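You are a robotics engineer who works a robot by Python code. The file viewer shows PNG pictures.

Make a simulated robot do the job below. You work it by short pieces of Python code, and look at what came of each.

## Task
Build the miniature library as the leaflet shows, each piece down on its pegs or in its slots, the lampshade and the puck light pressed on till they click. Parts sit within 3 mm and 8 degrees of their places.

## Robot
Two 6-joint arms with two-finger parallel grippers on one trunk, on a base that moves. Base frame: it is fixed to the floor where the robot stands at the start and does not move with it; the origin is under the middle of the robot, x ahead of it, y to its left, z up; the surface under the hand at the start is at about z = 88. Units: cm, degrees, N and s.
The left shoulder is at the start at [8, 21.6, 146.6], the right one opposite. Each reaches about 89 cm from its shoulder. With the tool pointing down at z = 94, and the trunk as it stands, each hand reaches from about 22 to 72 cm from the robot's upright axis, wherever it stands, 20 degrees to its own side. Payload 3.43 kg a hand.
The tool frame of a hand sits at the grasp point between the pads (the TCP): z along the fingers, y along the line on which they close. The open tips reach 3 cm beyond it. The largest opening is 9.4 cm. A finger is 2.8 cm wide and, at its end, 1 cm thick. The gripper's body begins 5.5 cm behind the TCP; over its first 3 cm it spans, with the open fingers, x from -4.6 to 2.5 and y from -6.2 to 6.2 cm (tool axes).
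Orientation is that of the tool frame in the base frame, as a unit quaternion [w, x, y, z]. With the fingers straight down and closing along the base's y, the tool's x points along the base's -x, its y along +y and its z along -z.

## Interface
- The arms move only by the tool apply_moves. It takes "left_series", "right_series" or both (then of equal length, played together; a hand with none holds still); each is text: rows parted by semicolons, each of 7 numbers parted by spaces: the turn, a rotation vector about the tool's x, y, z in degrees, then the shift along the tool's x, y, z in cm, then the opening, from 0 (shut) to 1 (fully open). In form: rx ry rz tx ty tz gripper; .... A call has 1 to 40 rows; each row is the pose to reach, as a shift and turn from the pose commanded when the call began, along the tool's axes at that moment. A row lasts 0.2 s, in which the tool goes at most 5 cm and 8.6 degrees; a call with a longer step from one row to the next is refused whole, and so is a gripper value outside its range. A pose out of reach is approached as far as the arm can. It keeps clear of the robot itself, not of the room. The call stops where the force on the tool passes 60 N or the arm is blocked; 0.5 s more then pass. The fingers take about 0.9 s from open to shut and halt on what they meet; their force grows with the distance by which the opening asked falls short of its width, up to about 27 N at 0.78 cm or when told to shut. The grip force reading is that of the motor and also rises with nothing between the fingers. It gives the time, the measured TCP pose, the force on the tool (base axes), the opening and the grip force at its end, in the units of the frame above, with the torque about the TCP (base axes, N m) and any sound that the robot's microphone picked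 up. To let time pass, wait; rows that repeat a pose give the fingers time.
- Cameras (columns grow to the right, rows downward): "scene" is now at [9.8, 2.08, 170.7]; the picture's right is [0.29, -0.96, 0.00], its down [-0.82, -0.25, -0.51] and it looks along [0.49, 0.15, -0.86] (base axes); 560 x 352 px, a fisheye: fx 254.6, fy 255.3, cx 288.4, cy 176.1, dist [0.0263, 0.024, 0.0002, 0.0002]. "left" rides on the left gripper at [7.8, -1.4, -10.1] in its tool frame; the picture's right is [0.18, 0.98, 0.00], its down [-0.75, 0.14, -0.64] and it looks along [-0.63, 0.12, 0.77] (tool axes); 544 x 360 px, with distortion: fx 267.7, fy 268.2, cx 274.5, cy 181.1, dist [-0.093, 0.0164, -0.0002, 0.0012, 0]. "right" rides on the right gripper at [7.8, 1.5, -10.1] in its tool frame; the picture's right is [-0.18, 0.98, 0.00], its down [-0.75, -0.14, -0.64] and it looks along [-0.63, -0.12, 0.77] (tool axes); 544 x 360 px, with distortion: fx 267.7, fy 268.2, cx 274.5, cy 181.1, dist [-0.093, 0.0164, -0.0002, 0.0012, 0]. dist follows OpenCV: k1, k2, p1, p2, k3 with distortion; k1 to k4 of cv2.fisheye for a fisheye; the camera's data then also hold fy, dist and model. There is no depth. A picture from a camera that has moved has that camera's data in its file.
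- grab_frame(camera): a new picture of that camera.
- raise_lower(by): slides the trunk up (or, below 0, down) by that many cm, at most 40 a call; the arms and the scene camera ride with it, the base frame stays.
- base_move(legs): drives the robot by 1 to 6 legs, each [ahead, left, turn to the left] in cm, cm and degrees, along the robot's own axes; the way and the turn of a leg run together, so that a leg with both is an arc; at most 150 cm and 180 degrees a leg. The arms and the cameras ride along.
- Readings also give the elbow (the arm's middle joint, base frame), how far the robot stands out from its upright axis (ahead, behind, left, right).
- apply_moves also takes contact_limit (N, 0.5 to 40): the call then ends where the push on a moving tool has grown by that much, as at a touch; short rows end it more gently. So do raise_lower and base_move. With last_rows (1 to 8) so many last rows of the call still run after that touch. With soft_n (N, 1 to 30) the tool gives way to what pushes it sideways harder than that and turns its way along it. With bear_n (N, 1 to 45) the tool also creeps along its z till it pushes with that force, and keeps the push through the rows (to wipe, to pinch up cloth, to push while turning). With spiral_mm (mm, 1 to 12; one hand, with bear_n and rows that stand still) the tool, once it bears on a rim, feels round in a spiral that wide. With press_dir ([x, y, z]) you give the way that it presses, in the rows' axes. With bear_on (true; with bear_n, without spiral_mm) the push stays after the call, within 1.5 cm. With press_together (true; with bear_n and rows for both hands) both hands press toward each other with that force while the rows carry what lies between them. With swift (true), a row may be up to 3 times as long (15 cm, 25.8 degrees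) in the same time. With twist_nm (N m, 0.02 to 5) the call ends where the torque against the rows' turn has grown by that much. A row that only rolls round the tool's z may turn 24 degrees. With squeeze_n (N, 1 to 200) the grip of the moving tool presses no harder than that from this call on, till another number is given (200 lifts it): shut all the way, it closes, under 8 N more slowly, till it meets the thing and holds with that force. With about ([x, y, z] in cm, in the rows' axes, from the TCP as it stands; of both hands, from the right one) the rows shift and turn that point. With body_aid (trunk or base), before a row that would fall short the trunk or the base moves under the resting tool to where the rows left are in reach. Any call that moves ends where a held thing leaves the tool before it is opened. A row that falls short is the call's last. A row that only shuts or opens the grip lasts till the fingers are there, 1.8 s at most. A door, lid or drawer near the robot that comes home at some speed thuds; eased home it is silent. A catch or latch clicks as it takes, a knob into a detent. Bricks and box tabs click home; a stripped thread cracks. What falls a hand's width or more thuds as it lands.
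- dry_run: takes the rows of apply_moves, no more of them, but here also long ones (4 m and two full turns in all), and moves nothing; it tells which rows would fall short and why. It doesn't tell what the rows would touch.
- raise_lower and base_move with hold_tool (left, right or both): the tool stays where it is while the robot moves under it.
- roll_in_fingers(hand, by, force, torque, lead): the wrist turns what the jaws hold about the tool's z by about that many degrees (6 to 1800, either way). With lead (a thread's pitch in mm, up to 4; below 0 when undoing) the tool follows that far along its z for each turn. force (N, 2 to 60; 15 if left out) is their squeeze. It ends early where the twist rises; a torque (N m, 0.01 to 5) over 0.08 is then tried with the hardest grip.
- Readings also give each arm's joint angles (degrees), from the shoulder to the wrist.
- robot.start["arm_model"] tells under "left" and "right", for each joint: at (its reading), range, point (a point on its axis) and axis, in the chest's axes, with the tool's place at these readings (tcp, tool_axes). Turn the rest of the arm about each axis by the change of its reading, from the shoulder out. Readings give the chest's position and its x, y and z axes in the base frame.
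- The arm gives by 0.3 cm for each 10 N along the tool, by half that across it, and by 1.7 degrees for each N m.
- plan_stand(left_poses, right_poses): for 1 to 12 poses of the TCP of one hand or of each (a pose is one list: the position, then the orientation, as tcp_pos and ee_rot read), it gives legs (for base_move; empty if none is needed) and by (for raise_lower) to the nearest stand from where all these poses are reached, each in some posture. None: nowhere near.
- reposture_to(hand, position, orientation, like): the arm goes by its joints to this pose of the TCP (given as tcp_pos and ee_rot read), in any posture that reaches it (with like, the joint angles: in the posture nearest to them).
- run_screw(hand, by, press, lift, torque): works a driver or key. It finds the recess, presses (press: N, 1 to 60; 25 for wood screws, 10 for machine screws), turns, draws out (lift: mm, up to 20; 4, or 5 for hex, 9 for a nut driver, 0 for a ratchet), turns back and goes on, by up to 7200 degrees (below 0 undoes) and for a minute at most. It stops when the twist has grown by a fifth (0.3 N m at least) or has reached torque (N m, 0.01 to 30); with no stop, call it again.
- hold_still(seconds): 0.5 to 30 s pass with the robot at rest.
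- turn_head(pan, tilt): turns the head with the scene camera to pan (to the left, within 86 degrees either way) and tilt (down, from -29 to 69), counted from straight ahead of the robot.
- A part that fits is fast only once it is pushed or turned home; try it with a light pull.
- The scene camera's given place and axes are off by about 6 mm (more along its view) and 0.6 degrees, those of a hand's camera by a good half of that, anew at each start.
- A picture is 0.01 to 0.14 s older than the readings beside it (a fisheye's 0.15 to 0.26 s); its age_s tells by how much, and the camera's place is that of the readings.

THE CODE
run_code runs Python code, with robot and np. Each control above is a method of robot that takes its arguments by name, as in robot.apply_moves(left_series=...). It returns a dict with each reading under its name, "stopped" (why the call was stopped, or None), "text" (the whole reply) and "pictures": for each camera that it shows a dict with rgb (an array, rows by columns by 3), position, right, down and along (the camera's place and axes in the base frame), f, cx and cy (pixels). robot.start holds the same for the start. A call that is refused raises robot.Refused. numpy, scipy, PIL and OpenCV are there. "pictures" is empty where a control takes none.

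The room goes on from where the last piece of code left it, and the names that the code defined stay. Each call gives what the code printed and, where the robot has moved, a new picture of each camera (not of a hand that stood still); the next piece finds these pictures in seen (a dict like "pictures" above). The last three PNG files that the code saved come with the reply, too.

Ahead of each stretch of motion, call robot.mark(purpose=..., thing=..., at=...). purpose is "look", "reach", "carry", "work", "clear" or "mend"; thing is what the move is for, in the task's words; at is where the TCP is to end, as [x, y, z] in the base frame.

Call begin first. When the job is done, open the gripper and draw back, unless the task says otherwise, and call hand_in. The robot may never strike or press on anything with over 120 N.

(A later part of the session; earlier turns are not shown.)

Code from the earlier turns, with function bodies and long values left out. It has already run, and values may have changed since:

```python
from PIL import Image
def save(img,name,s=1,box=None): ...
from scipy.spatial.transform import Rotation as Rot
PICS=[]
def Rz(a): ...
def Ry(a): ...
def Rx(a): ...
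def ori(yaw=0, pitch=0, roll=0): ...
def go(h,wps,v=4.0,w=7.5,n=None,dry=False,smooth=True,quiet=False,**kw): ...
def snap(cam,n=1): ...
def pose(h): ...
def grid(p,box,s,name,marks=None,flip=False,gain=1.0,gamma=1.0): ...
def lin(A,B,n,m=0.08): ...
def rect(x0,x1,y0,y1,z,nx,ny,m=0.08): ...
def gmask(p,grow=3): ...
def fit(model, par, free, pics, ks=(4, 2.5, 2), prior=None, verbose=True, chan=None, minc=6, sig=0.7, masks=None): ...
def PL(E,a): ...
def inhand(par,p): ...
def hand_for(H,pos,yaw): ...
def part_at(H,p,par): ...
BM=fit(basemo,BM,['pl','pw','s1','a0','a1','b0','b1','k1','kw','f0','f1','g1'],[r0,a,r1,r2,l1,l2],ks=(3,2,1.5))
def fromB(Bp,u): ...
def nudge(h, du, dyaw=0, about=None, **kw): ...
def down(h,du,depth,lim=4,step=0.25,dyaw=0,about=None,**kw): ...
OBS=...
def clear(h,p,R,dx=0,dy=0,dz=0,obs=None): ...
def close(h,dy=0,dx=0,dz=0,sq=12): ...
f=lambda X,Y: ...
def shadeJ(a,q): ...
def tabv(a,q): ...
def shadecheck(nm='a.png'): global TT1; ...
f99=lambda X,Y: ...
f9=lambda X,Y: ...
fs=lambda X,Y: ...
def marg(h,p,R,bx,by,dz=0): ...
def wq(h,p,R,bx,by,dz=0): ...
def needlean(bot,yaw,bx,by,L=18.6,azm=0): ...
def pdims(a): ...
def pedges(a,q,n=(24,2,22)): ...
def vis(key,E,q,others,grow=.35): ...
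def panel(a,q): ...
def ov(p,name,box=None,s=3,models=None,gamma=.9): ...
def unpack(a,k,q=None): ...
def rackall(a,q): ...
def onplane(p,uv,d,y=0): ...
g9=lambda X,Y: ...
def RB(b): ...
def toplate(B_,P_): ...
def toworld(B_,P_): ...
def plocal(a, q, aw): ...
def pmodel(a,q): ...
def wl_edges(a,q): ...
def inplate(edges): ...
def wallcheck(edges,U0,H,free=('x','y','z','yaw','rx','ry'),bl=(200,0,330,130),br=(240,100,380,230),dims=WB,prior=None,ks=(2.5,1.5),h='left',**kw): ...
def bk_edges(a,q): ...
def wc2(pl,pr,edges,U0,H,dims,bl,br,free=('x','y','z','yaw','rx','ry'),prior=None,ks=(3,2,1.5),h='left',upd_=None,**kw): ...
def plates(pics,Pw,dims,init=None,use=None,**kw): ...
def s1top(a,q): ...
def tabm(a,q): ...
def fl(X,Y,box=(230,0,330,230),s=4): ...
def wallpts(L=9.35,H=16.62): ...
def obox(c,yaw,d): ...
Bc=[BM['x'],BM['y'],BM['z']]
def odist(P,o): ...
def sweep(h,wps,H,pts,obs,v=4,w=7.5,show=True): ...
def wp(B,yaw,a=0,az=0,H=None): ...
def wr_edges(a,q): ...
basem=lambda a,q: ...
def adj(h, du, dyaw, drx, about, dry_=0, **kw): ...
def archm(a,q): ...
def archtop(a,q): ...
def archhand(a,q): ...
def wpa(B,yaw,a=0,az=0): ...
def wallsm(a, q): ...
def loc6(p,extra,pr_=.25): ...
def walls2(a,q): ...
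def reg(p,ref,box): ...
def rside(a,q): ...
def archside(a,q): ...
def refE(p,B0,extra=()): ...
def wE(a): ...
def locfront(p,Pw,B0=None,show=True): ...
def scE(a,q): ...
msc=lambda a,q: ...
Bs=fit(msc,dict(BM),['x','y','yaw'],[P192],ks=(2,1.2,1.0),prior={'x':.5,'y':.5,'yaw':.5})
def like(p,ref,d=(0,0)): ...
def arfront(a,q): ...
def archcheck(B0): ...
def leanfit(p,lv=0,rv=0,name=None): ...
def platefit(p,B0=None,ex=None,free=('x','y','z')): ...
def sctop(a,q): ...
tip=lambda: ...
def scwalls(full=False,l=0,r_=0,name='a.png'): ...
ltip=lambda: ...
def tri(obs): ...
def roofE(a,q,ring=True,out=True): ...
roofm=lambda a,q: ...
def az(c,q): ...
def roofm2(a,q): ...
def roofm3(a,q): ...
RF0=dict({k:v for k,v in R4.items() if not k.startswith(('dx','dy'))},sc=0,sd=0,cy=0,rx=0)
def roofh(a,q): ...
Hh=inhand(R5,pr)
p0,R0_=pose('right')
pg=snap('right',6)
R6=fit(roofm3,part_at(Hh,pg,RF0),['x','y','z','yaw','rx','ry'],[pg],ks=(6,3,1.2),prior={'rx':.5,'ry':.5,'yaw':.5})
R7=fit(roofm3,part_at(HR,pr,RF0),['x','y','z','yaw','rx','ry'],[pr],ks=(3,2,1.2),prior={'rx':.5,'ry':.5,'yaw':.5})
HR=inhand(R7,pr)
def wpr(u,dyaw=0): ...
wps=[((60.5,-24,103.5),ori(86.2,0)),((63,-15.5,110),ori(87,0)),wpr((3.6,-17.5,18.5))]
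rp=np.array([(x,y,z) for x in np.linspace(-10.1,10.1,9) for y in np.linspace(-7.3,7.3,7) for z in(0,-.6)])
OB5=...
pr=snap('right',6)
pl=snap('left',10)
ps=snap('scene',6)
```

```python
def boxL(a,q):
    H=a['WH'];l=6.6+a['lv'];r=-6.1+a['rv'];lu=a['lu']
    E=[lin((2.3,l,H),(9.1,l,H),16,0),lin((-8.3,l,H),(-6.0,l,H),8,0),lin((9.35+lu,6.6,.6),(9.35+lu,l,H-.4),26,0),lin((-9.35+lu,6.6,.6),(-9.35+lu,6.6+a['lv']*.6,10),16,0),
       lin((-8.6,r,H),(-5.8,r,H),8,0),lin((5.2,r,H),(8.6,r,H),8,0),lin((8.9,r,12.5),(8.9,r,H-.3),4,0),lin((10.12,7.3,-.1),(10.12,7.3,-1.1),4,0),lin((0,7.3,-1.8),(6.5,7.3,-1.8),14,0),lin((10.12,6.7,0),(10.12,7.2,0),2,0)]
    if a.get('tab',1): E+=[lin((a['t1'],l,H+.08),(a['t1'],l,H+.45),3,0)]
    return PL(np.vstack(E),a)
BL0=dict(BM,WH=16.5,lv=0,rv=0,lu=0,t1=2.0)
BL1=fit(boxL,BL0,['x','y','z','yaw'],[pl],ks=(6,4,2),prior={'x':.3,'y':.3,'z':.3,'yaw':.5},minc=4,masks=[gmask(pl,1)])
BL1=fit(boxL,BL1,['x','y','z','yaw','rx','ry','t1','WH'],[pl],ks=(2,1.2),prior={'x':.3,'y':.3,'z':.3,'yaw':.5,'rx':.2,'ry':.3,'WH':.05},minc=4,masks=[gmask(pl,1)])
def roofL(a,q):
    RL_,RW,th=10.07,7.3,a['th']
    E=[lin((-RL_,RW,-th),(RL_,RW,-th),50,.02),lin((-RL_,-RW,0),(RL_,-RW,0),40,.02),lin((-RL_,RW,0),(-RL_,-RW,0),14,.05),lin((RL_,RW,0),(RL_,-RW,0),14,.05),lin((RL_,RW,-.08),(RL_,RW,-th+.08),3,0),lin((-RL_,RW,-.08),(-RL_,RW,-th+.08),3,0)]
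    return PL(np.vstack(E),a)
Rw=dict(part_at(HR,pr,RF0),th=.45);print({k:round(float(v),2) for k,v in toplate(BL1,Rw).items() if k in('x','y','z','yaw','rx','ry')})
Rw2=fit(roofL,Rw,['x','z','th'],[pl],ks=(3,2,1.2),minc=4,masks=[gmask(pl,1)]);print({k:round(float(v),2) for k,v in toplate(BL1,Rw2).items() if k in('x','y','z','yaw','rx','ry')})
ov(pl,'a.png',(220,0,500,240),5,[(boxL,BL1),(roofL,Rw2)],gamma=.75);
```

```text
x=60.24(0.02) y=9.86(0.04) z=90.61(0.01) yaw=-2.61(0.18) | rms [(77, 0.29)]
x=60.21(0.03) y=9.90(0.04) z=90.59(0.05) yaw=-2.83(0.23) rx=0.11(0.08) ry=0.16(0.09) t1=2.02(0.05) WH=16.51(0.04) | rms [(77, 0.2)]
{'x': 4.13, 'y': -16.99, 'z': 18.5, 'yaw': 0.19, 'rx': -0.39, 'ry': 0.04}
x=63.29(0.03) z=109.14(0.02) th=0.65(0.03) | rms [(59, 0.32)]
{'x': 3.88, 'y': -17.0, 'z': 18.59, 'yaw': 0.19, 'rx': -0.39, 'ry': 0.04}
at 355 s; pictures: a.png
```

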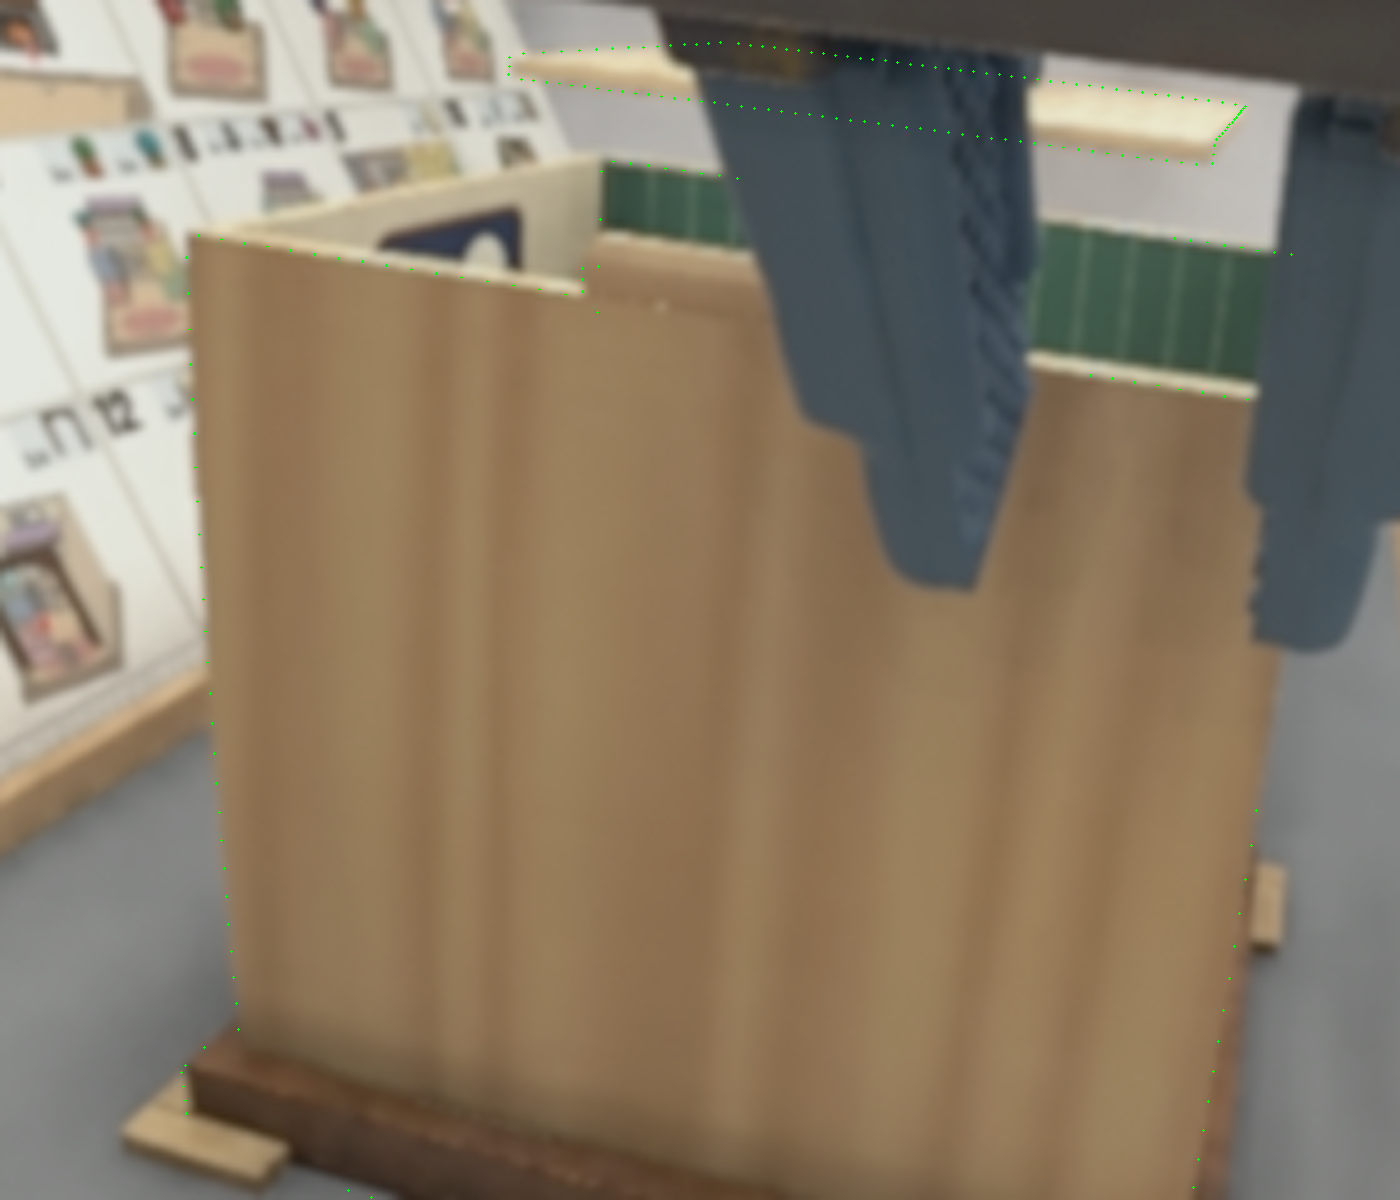

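```python
wps=[wpr((3.8,-14.5,18.85)),wpr((2.3,-7,18.9)),wpr((0.3,-1.5,18.8)),wpr((0.1,0,18.6))]
for P,R_ in wps: clear('right',P,R_,obs={'shelf':OBS['shelf']})
rows=sweep('right',wps,HR,rp,OB5,v=2.2)
r=go('right',wps,v=2.2,dry=True)
if 'every row' in r['text']:
    robot.mark(purpose='carry',thing='roof',at=list(wps[-1][0]))
    r=go('right',wps,v=2.2)
    pr=snap('right',6);pl=snap('left',10);ps=snap('scene',10);print(pr['id'],pl['id'],ps['id'])
    grid(ps,(280,105,385,225),9,'a.png');grid(pl,(200,130,500,240),5,'b.png',flip=True,gamma=.75);save(pr['rgb'][::-1,::-1],'c.png',2)
```

```text
right [ 63.5  -4.7 112.6] err 0.00 [ -11.   37.    0.   76.    0. -113.  -76.] {'shelf': 5.9}
right [ 62.4   2.9 112.6] err 0.00 [ -19.   38.    0.   74.   -0. -112.  -68.] {'shelf': 5.9}
right [ 60.6   8.5 112.5] err 0.00 [ -25.   39.    0.   72.   -0. -111.  -63.] {'shelf': 6.0}
right [ 60.5  10.  112.3] err 0.00 [ -26.   40.    0.   70.   -0. -110.  -61.] {'shelf': 6.2}
10 {'box': (1.4, 9), 'tabs': (0.6, 9), 'leaf': (10.0, 0)}
10 every row is in reach
right p [ 60.41   9.67 112.21] yaw/roll/pitch [87.48 -0.35 -0.08] F [0.5, -0.8, -0.8] T [-0.01, 0.03, 0.04] w 5.16 gf 26.9
  t 357.8 stopped: None ["right joints allow a turn about the tool's z of: [230.0, -110.0]"]
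238 239 240
at 358 s; pictures: scene, right, a.png, b.png, c.png
```

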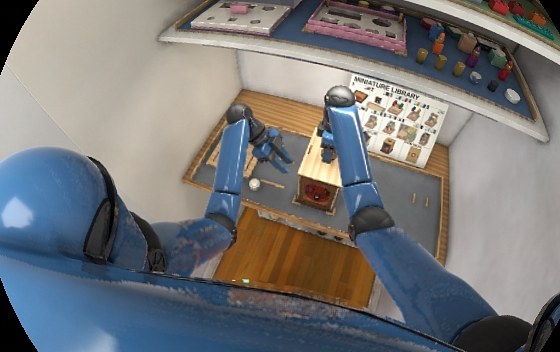

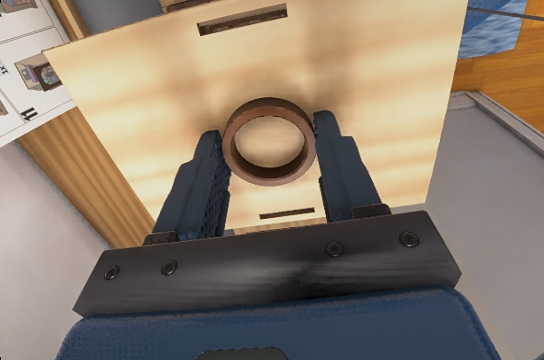

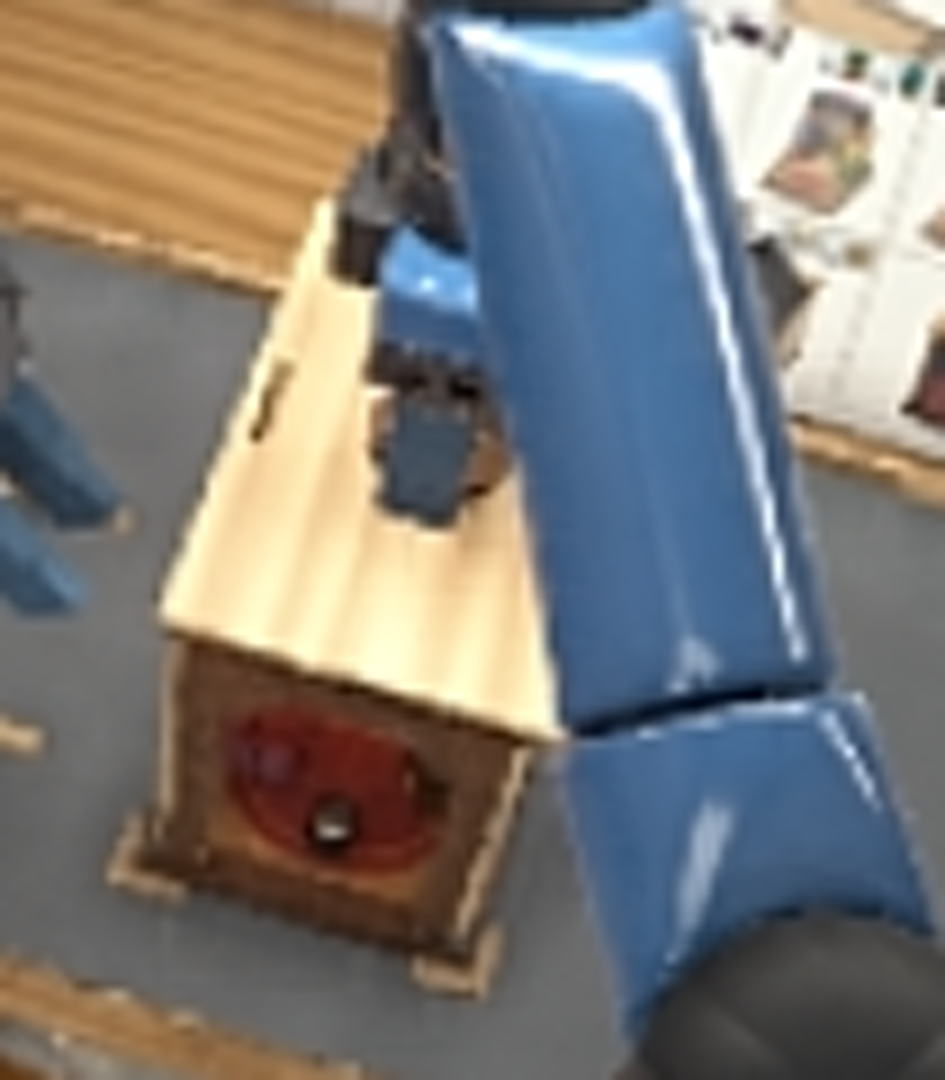

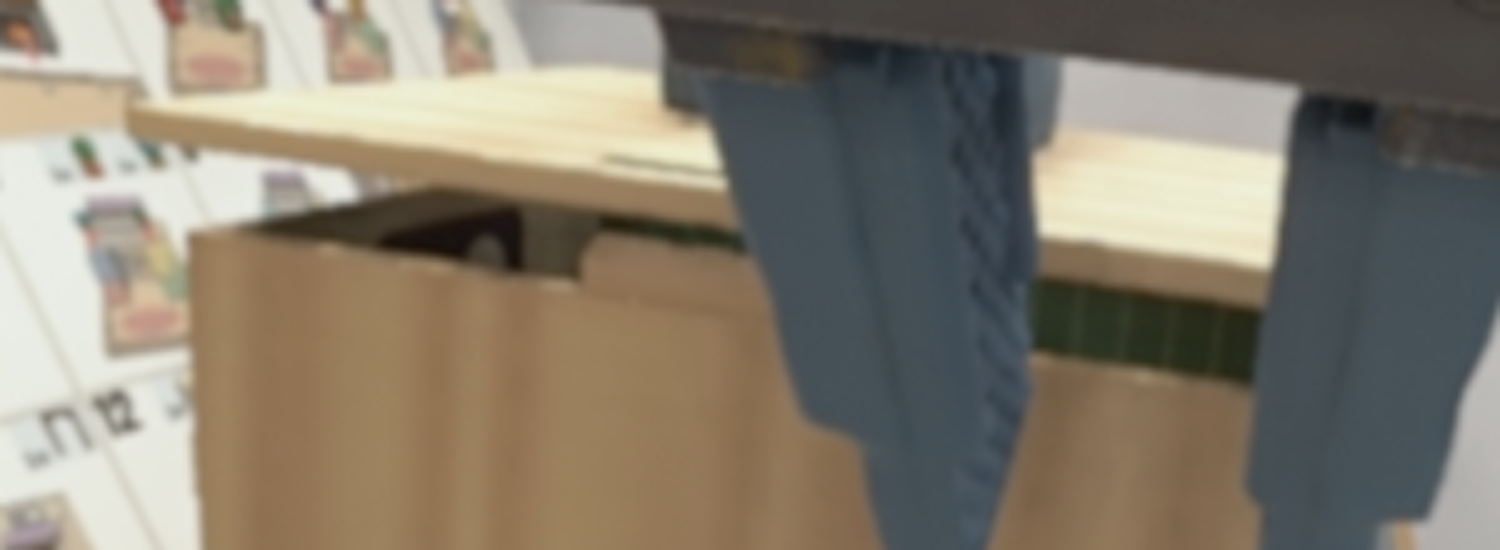

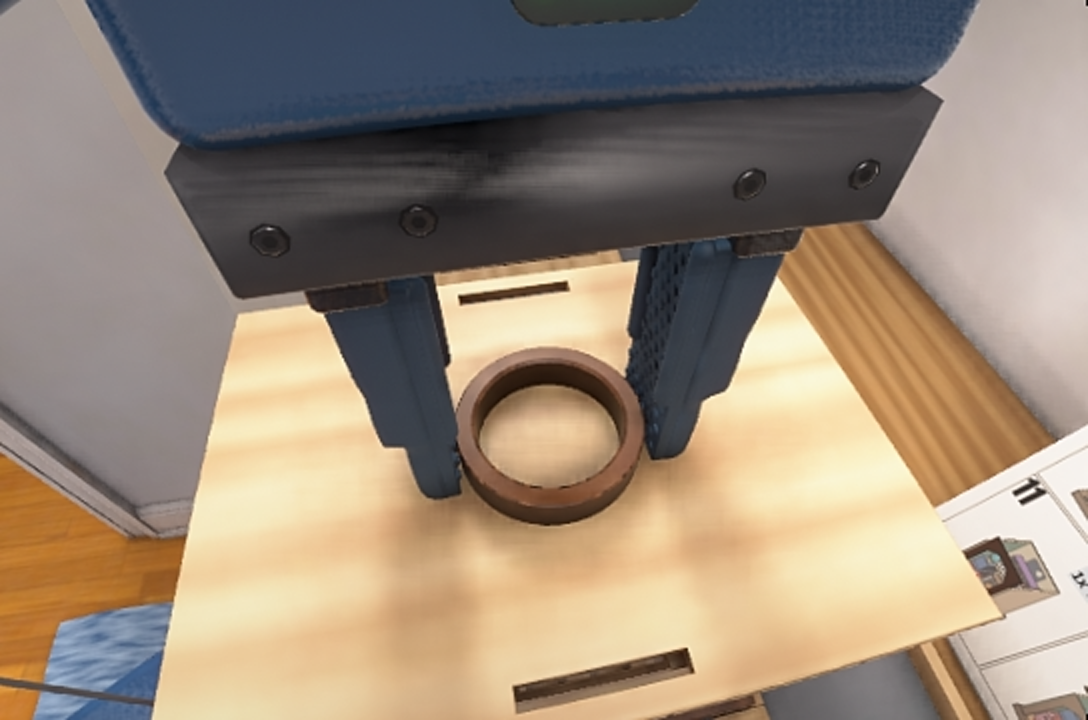

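```python
P236=PICS[236];P230=PICS[230]
def slotview(pr,Uw=None,name=None):
    im=grid(pr,(150,0,300,45),10,None,flip=True,gamma=.55)
    if Uw is None: return im
    tabE=lambda a,q:PL(np.vstack([rect(-2,2,-6.6,-6.1,16.5,14,2),rect(-1.8,1.8,-6.43,-6.27,17.4,14,1),lin((0,-7.3,0),(10,-7.3,0),12),lin((0,-6.6,0),(9.35,-6.6,0),12)]),a)
    return np.vstack([im,ov(pr,None,(150,0,300,45),10,[(tabE,Uw),(roofm3,part_at(HR,pr,RF0))],gamma=.55)])
def Mof(a): 
    M=np.eye(4);M[:3,:3]=Rz(a['yaw'])@Ry(a.get('ry',0))@Rx(a.get('rx',0));M[:3,3]=[a['x'],a['y'],a['z']];return M
def aof(M,base={}):
    e=Rot.from_matrix(M[:3,:3]).as_euler('ZYX',degrees=True);return dict(base,x=M[0,3],y=M[1,3],z=M[2,3],yaw=e[0],ry=e[1],rx=e[2])
pp6=lambda U:{k:round(float(U[k]),2) for k in('x','y','z','yaw','rx','ry')}
def roofL2(a,q):
    RL_,RW,th=10.07,7.3,a['th']
    E=[lin((3,RW,-th),(RL_,RW,-th),16,.02),lin((-8.2,RW,-th),(-6,RW,-th),6,.02),lin((3,RW,0),(RL_,RW,0),16,.02),lin((-8.2,RW,0),(-6,RW,0),6,.02),lin((-9,-RW,0),(-5.5,-RW,0),8,.02),lin((7,-RW,0),(RL_,-RW,0),5,.02),lin((RL_,RW,0),(RL_,-RW,0),16,.05),lin((RL_,RW,-.08),(RL_,RW,-th+.08),3,0)]
    return PL(np.vstack(E),a)
def roofS(a,q):
    RL_,RW=10.07,7.3
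    return PL(np.vstack([lin((-RL_,RW,0),(8.5,RW,0),40,.02),lin((-RL_,RW,0),(-RL_,-RW+1,0),30,.04)]),a)
def boxS(a,q):
    E=[lin((-9.35,s*v,1.5),(-9.35,s*v,12),16,0) for s in(-1,1) for v in(6.6,6.1)]+[lin((-9.35,4.44,1),(-9.35,4.44,10),12,0),lin((-9.0,-4.44,1),(-9.0,-4.44,10),12,0),lin((-10.12,-4.5,-1.8),(-10.12,4.5,-1.8),12,0)]
    return PL(np.vstack(E),a)
def roofcheck(pr,pl,ps):
    Rw=dict(part_at(HR,pr,RF0),th=.5);Uh=aof(np.linalg.inv(Mof(BM))@Mof(Rw),Rw);print('by hand',pp6(Uh))
    dl=reg(pl,P236,(430,5,480,90));ds=reg(ps,P230,(215,125,265,180));print('reg',dl,ds,reg(ps,P230,(290,195,338,218)))
    Ql=like(pl,P236,dl[0]);Qs=like(ps,P230,reg(ps,P230,(290,200,338,218))[0])
    U=dict(Uh)
    ml=lambda a,q:roofL2(aof(Mof(BL1)@Mof(a),a),q);ms=lambda a,q:roofS(aof(Mof(Bs2)@Mof(a),a),q)
    Us=fit(ms,U,['x','y','yaw'],[Qs],ks=(2,1.2,1),prior={'x':.3,'y':.5,'yaw':.5})
    Ul=fit(ml,dict(U,y=Us['y']),['x','z','th','rx','ry'],[Ql],ks=(4,2,1.2),minc=4,masks=[gmask(pl,1)],prior={'x':.3,'z':.3,'rx':.4,'ry':.4})
    U=dict(Ul,yaw=Uh['yaw'])
    Image.fromarray(slotview(pr,aof(Mof(Rw)@np.linalg.inv(Mof(U))))).save('a.png')
    ov(Ql,'b.png',(200,130,500,240),5,[(ml,Ul),(boxL,BL1)],gamma=.75);ov(Qs,'c.png',(280,115,360,225),9,[(ms,Us),(boxS,Bs2)]);return U
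Bs2=fit(lambda a,q:np.vstack([boxS(a,q),scE(a,q)]),dict(Bs,z=90.56),['x','y','z','yaw'],[P230],ks=(1.5,1.2,1),prior={'z':.2})
U=roofcheck(pr,pl,ps)
```

```text
x=60.56(0.13) y=10.40(0.03) z=89.70(0.27) yaw=-2.30(0.21) | rms [(167, 0.31)]
by hand {'x': 0.03, 'y': -0.32, 'z': 18.46, 'yaw': 0.06, 'rx': -0.11, 'ry': -0.24}
reg (array([0.03, 0.06], dtype=float32), 0.98851258208696) (array([-0.  , -0.09], dtype=float32), 0.9600294130722284) (array([-0.18, -0.03], dtype=float32), 0.8213983015847934)
x=0.08(0.03) y=-0.28(0.03) yaw=-0.01(0.23) | rms [(70, 0.07)]
x=0.03(0.04) z=18.59(0.01) th=0.54(0.01) rx=-0.47(0.09) ry=-0.25(0.05) | rms [(68, 0.21)]
at 358 s; pictures: a.png, b.png, c.png
```

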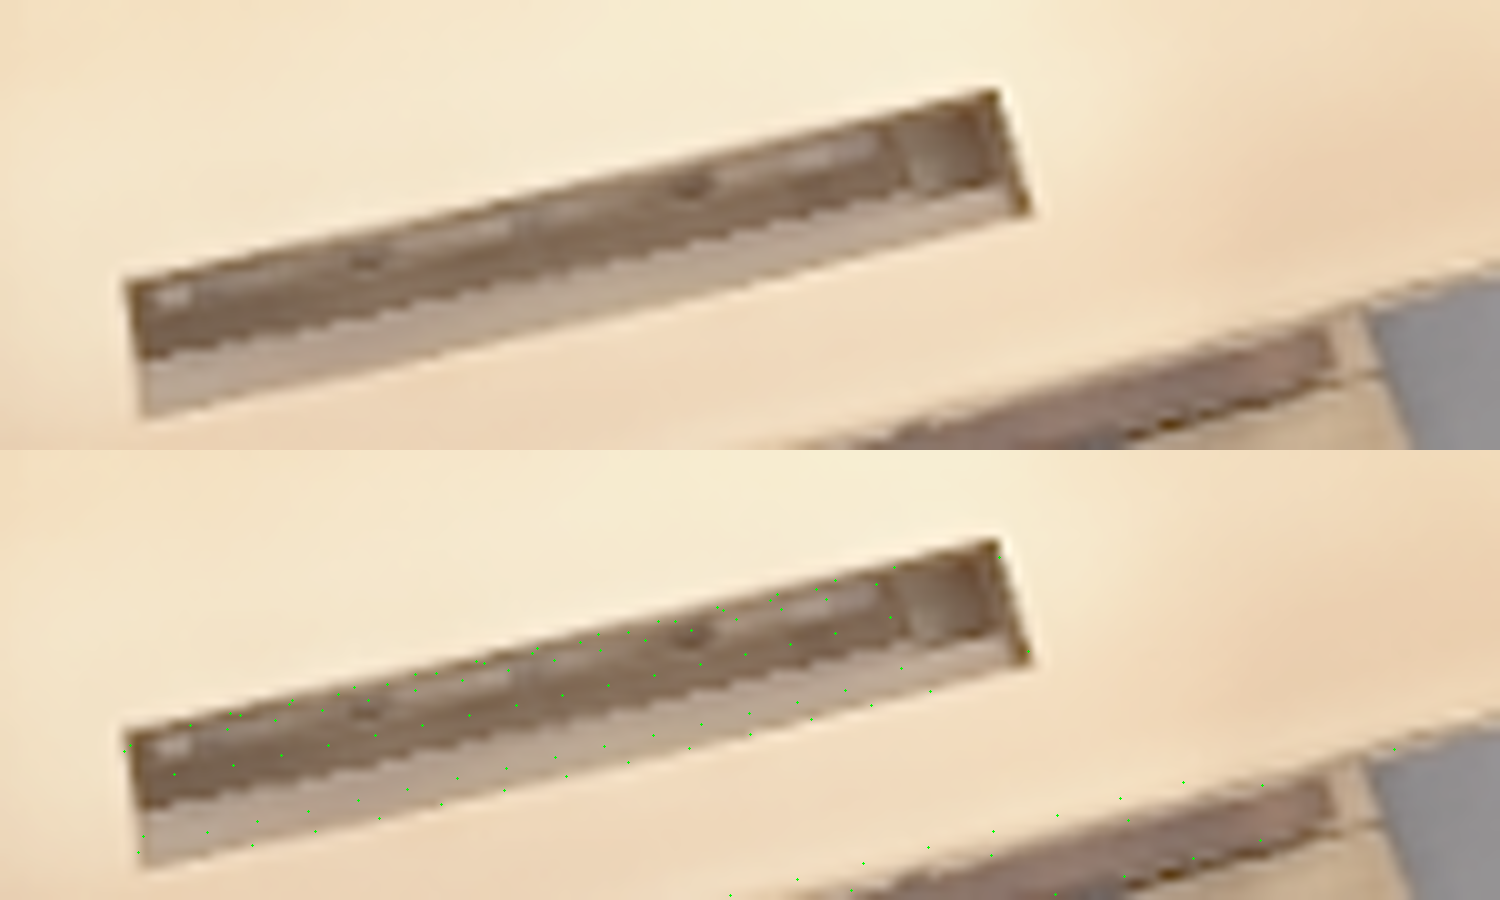

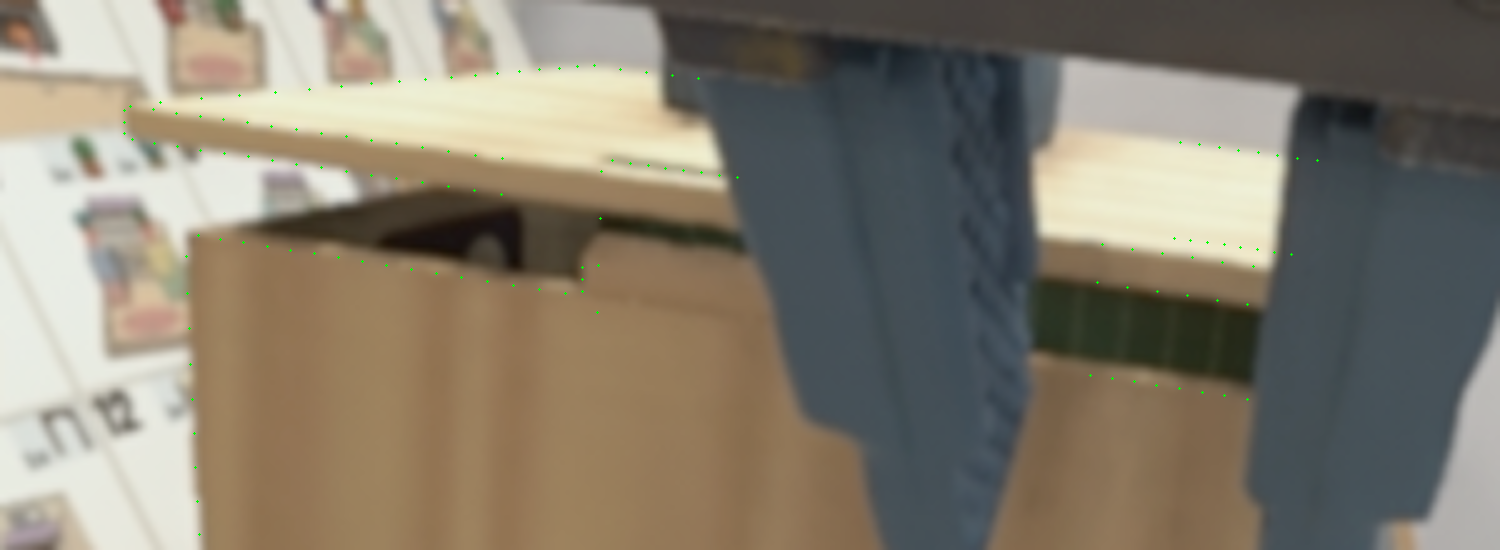

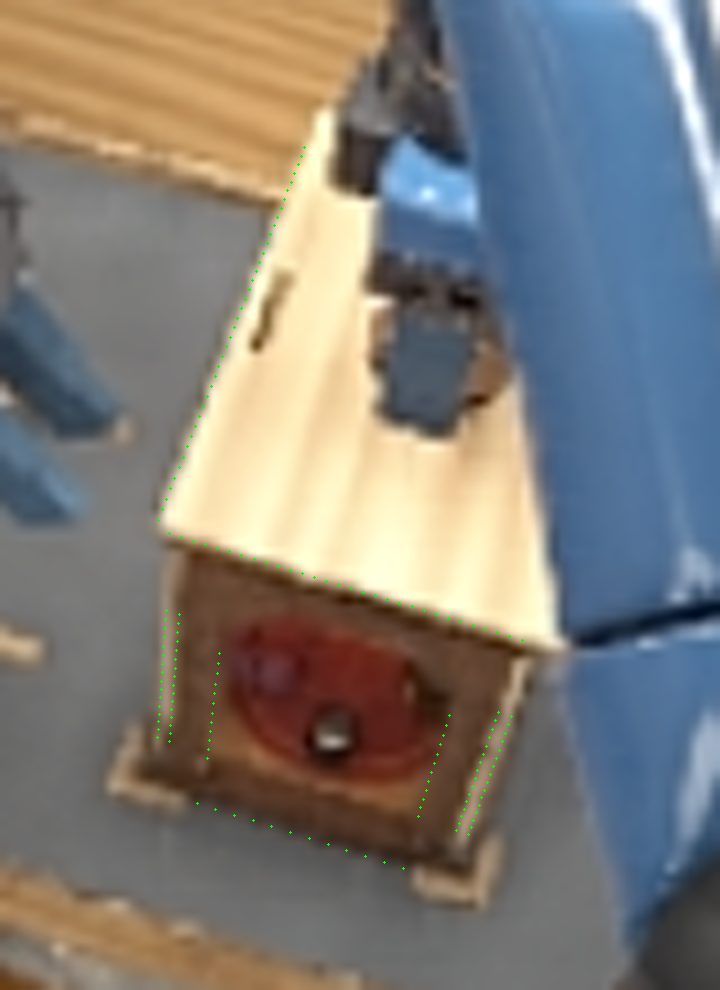

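```python
p,R=pose('right');cen=p+R@HR[0]
robot.mark(purpose='carry',thing='roof',at=list(p+[0,0.22,-1.55]))
r=adj('right',(-0.03,0.22,-0.35),-0.03,0.3,cen,dry_=0.24,v=0.4,contact_limit=3)
pr=snap('right',10);pl=snap('left',10);ps=snap('scene',10);print(pr['id'],pl['id'],ps['id'])
U=roofcheck(pr,pl,ps)
```

```text
right p [ 60.2    9.69 111.98] yaw/roll/pitch [87.49 -0.12  0.48] F [0.6, -0.5, -1.2] T [0.0, 0.03, 0.04] w 5.16 gf 27.1
  t 358.5 stopped: None ["right joints allow a turn about the tool's z of: [230.0, -110.0]"]
241 242 243
by hand {'x': -0.19, 'y': -0.28, 'z': 18.23, 'yaw': 0.08, 'rx': 0.45, 'ry': -0.02}
reg (array([0.06, 0.04], dtype=float32), 0.987395709895953) (array([-0.03, -0.05], dtype=float32), 0.9616703360817431) (array([-0.14, -0.03], dtype=float32), 0.8231343294001584)
x=-0.07(0.03) y=-0.22(0.03) yaw=0.08(0.23) | rms [(70, 0.1)]
x=-0.03(0.03) z=18.24(0.01) th=0.55(0.01) rx=-0.02(0.09) ry=0.05(0.05) | rms [(61, 0.19)]
at 359 s; pictures: scene, right, a.png, b.png, c.png
```

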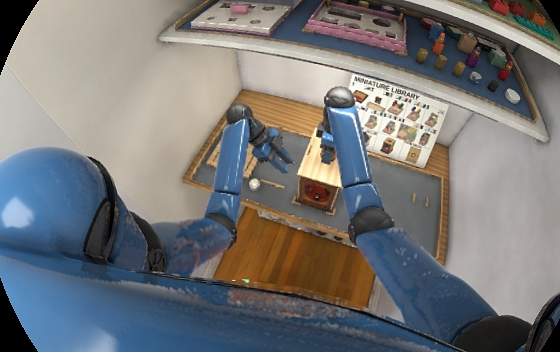

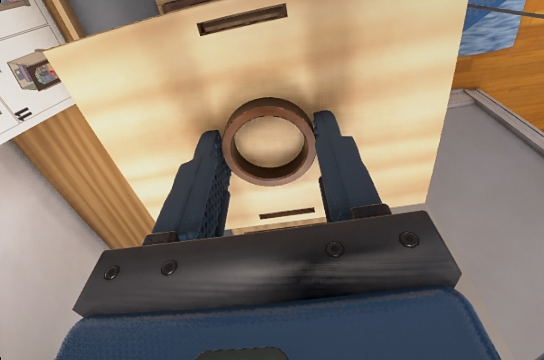

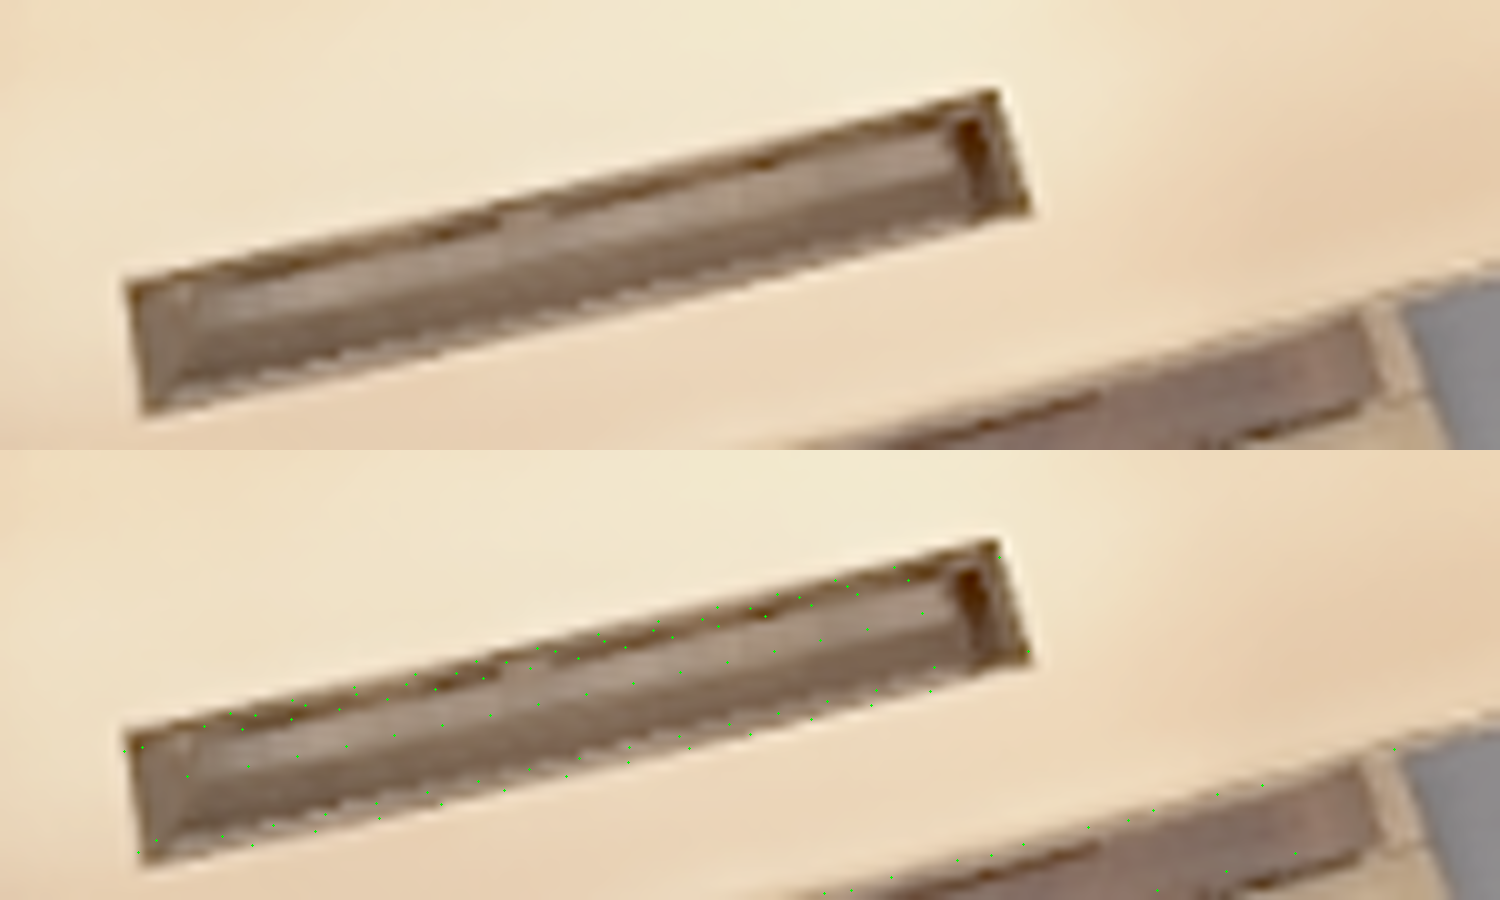

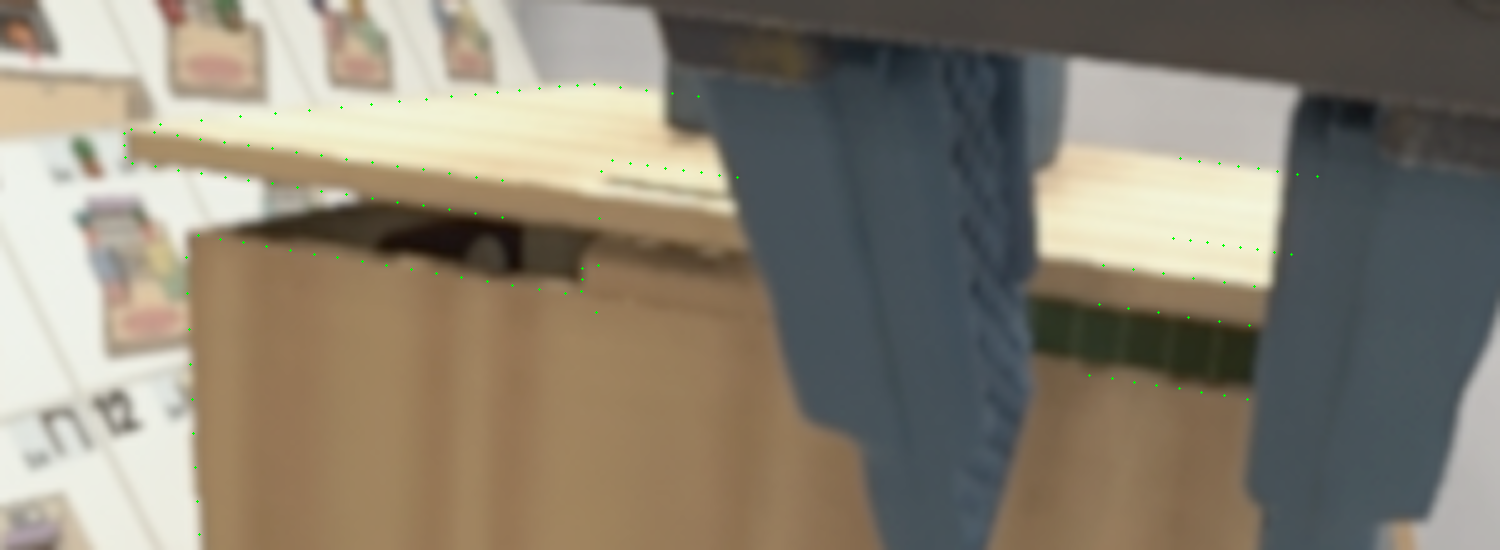

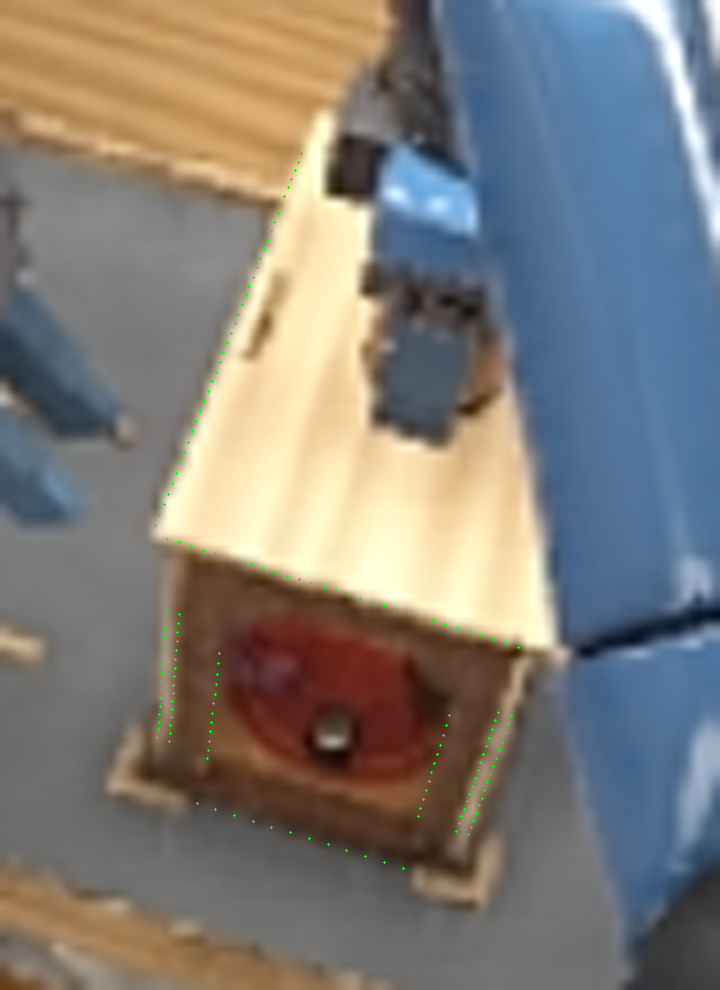

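```python
r=nudge('right',(0.07,0.18,-0.08),v=0.4,contact_limit=3)
pr=snap('right',10);pl=snap('left',10);ps=snap('scene',10);print(pr['id'],pl['id'],ps['id'])
U=roofcheck(pr,pl,ps)
```

```text
right p [ 60.29  10.02 111.92] yaw/roll/pitch [87.48 -0.07  0.41] F [0.5, -0.2, -0.9] T [0.02, 0.01, 0.02] w 5.16 gf 27.0
  t 359.1 stopped: None ["right joints allow a turn about the tool's z of: [230.0, -110.0]"]
244 245 246
by hand {'x': -0.12, 'y': 0.05, 'z': 18.17, 'yaw': 0.06, 'rx': 0.38, 'ry': 0.03}
reg (array([ 0.1 , -0.05], dtype=float32), 0.9830491159207144) (array([-0.02, -0.06], dtype=float32), 0.9633835718455598) (array([-0.12, -0.02], dtype=float32), 0.8358547785697109)
x=-0.22(0.03) y=-0.02(0.03) yaw=0.05(0.23) | rms [(70, 0.11)]
x=0.07(0.04) z=18.28(0.01) th=0.56(0.01) rx=-0.05(0.09) ry=-0.01(0.05) | rms [(63, 0.27)]
at 359 s; pictures: scene, a.png, b.png, c.png
```

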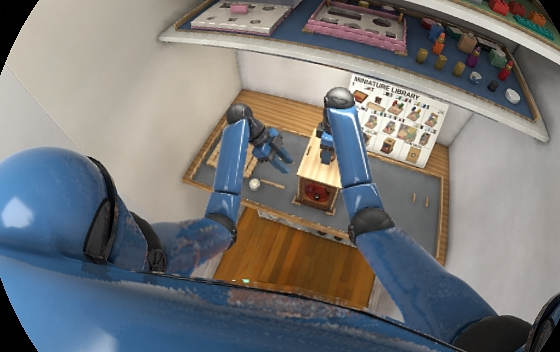

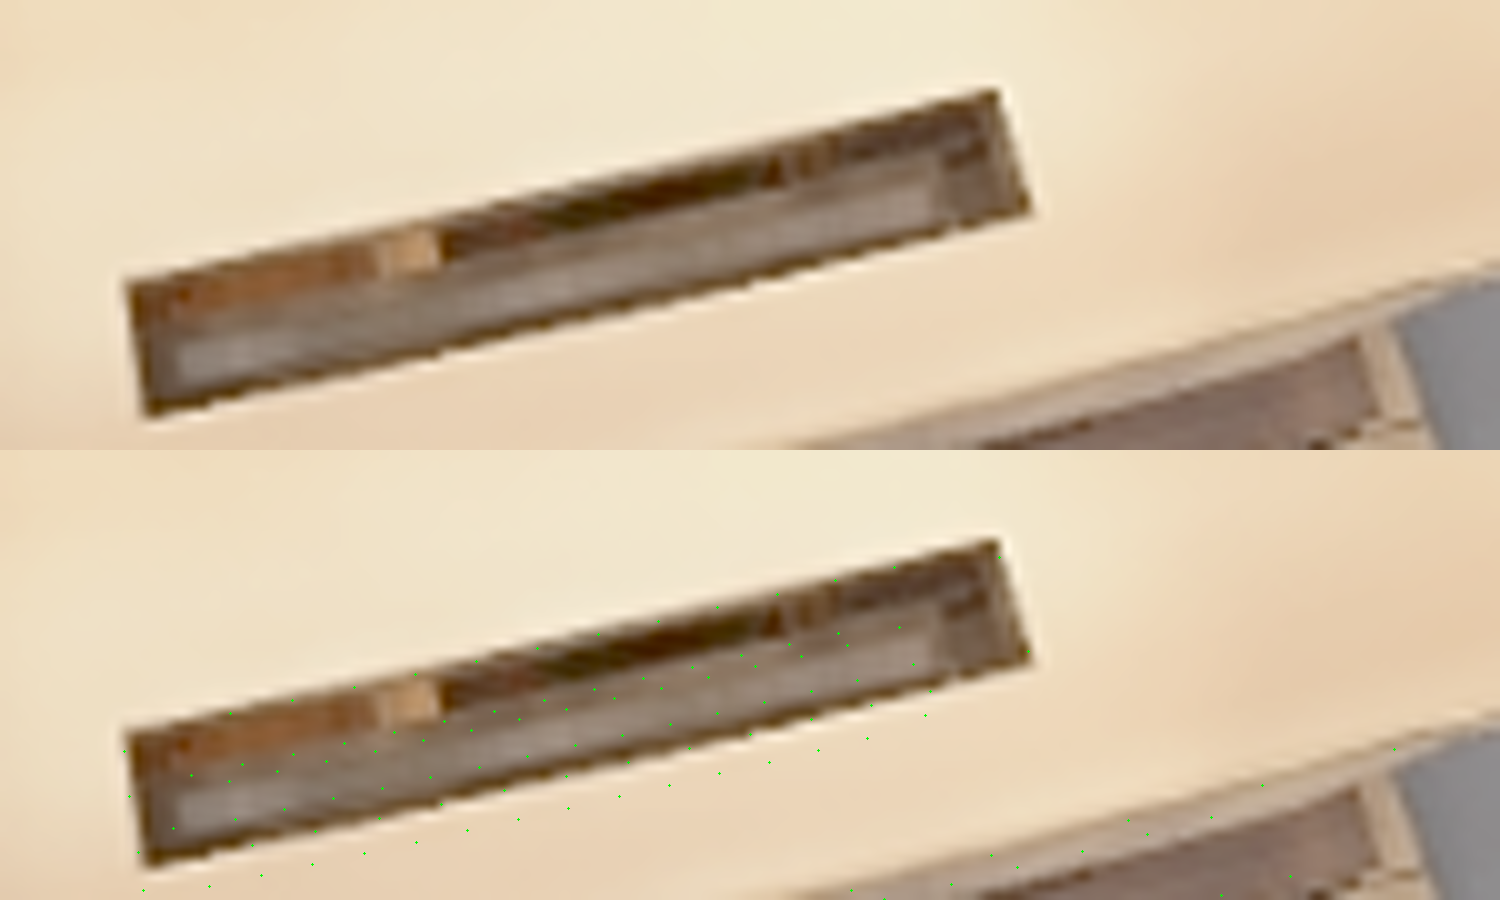

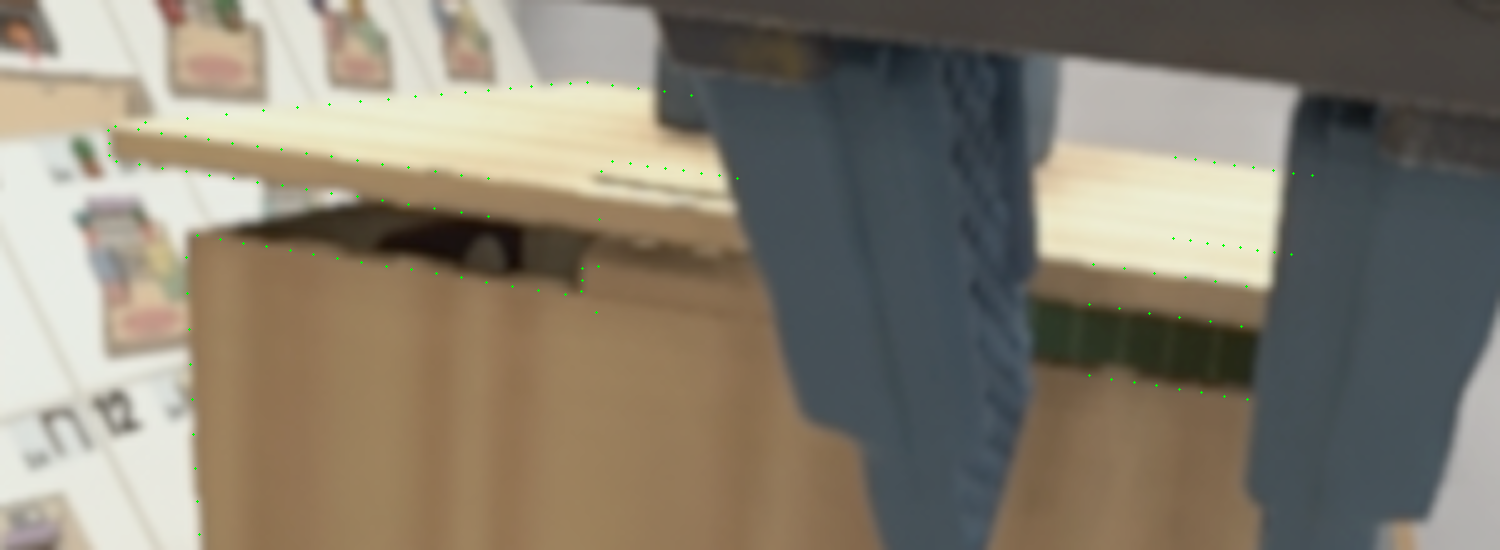

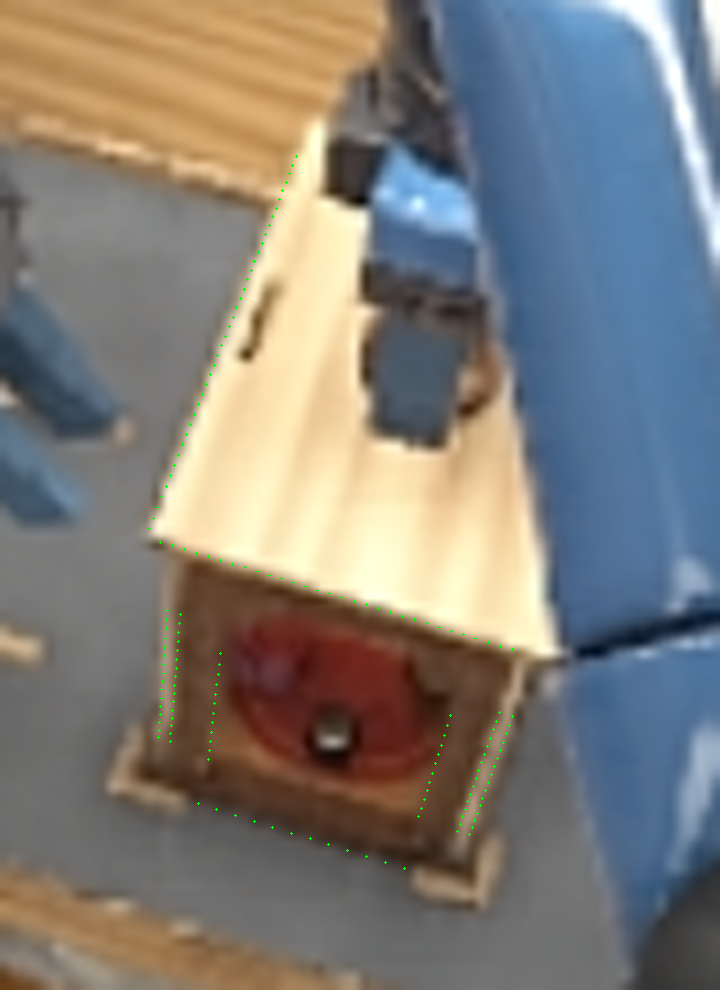

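```python
robot.mark(purpose='work',thing='roof',at=list(pose('right')[0]-[0,0,1.3]))
r=down('right',(0,0),1.8,lim=5,step=0.2)
pr=snap('right',10);pl=snap('left',10);ps=snap('scene',10);print(pr['id'],pl['id'],ps['id'])
U=roofcheck(pr,pl,ps)
```

```text
right p [ 60.36  10.12 110.96] yaw/roll/pitch [87.45 -0.11  0.47] F [0.3, -0.5, -0.9] T [0.03, -0.06, -0.05] w 5.16 gf 26.9
  t 361.3 stopped: stopped in row 8 (right hand): the force on the tool changed by as much as was asked; the commanded pose now lies on the row's line, as far along as the tool got ["right joints allow a turn about the tool's z of: [230.0, -110.0]", "stopped in row 8 (right hand): the force on the tool changed by as much as was asked; the commanded pose now lies on the row's line, as far along as the tool got"]
247 248 249
by hand {'x': -0.06, 'y': 0.15, 'z': 17.21, 'yaw': 0.03, 'rx': 0.43, 'ry': -0.0}
reg (array([-0.01,  0.21], dtype=float32), 0.9806027583466648) (array([-0.04, -0.02], dtype=float32), 0.9653886117694157) (array([-0.2 , -0.05], dtype=float32), 0.8226913283633766)
x=-0.21(0.03) y=0.09(0.03) yaw=0.07(0.23) | rms [(70, 0.08)]
x=0.02(0.03) z=17.14(0.01) th=0.53(0.01) rx=-0.16(0.09) ry=0.04(0.05) | rms [(65, 0.15)]
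at 361 s; pictures: scene, right, a.png, b.png, c.png
```

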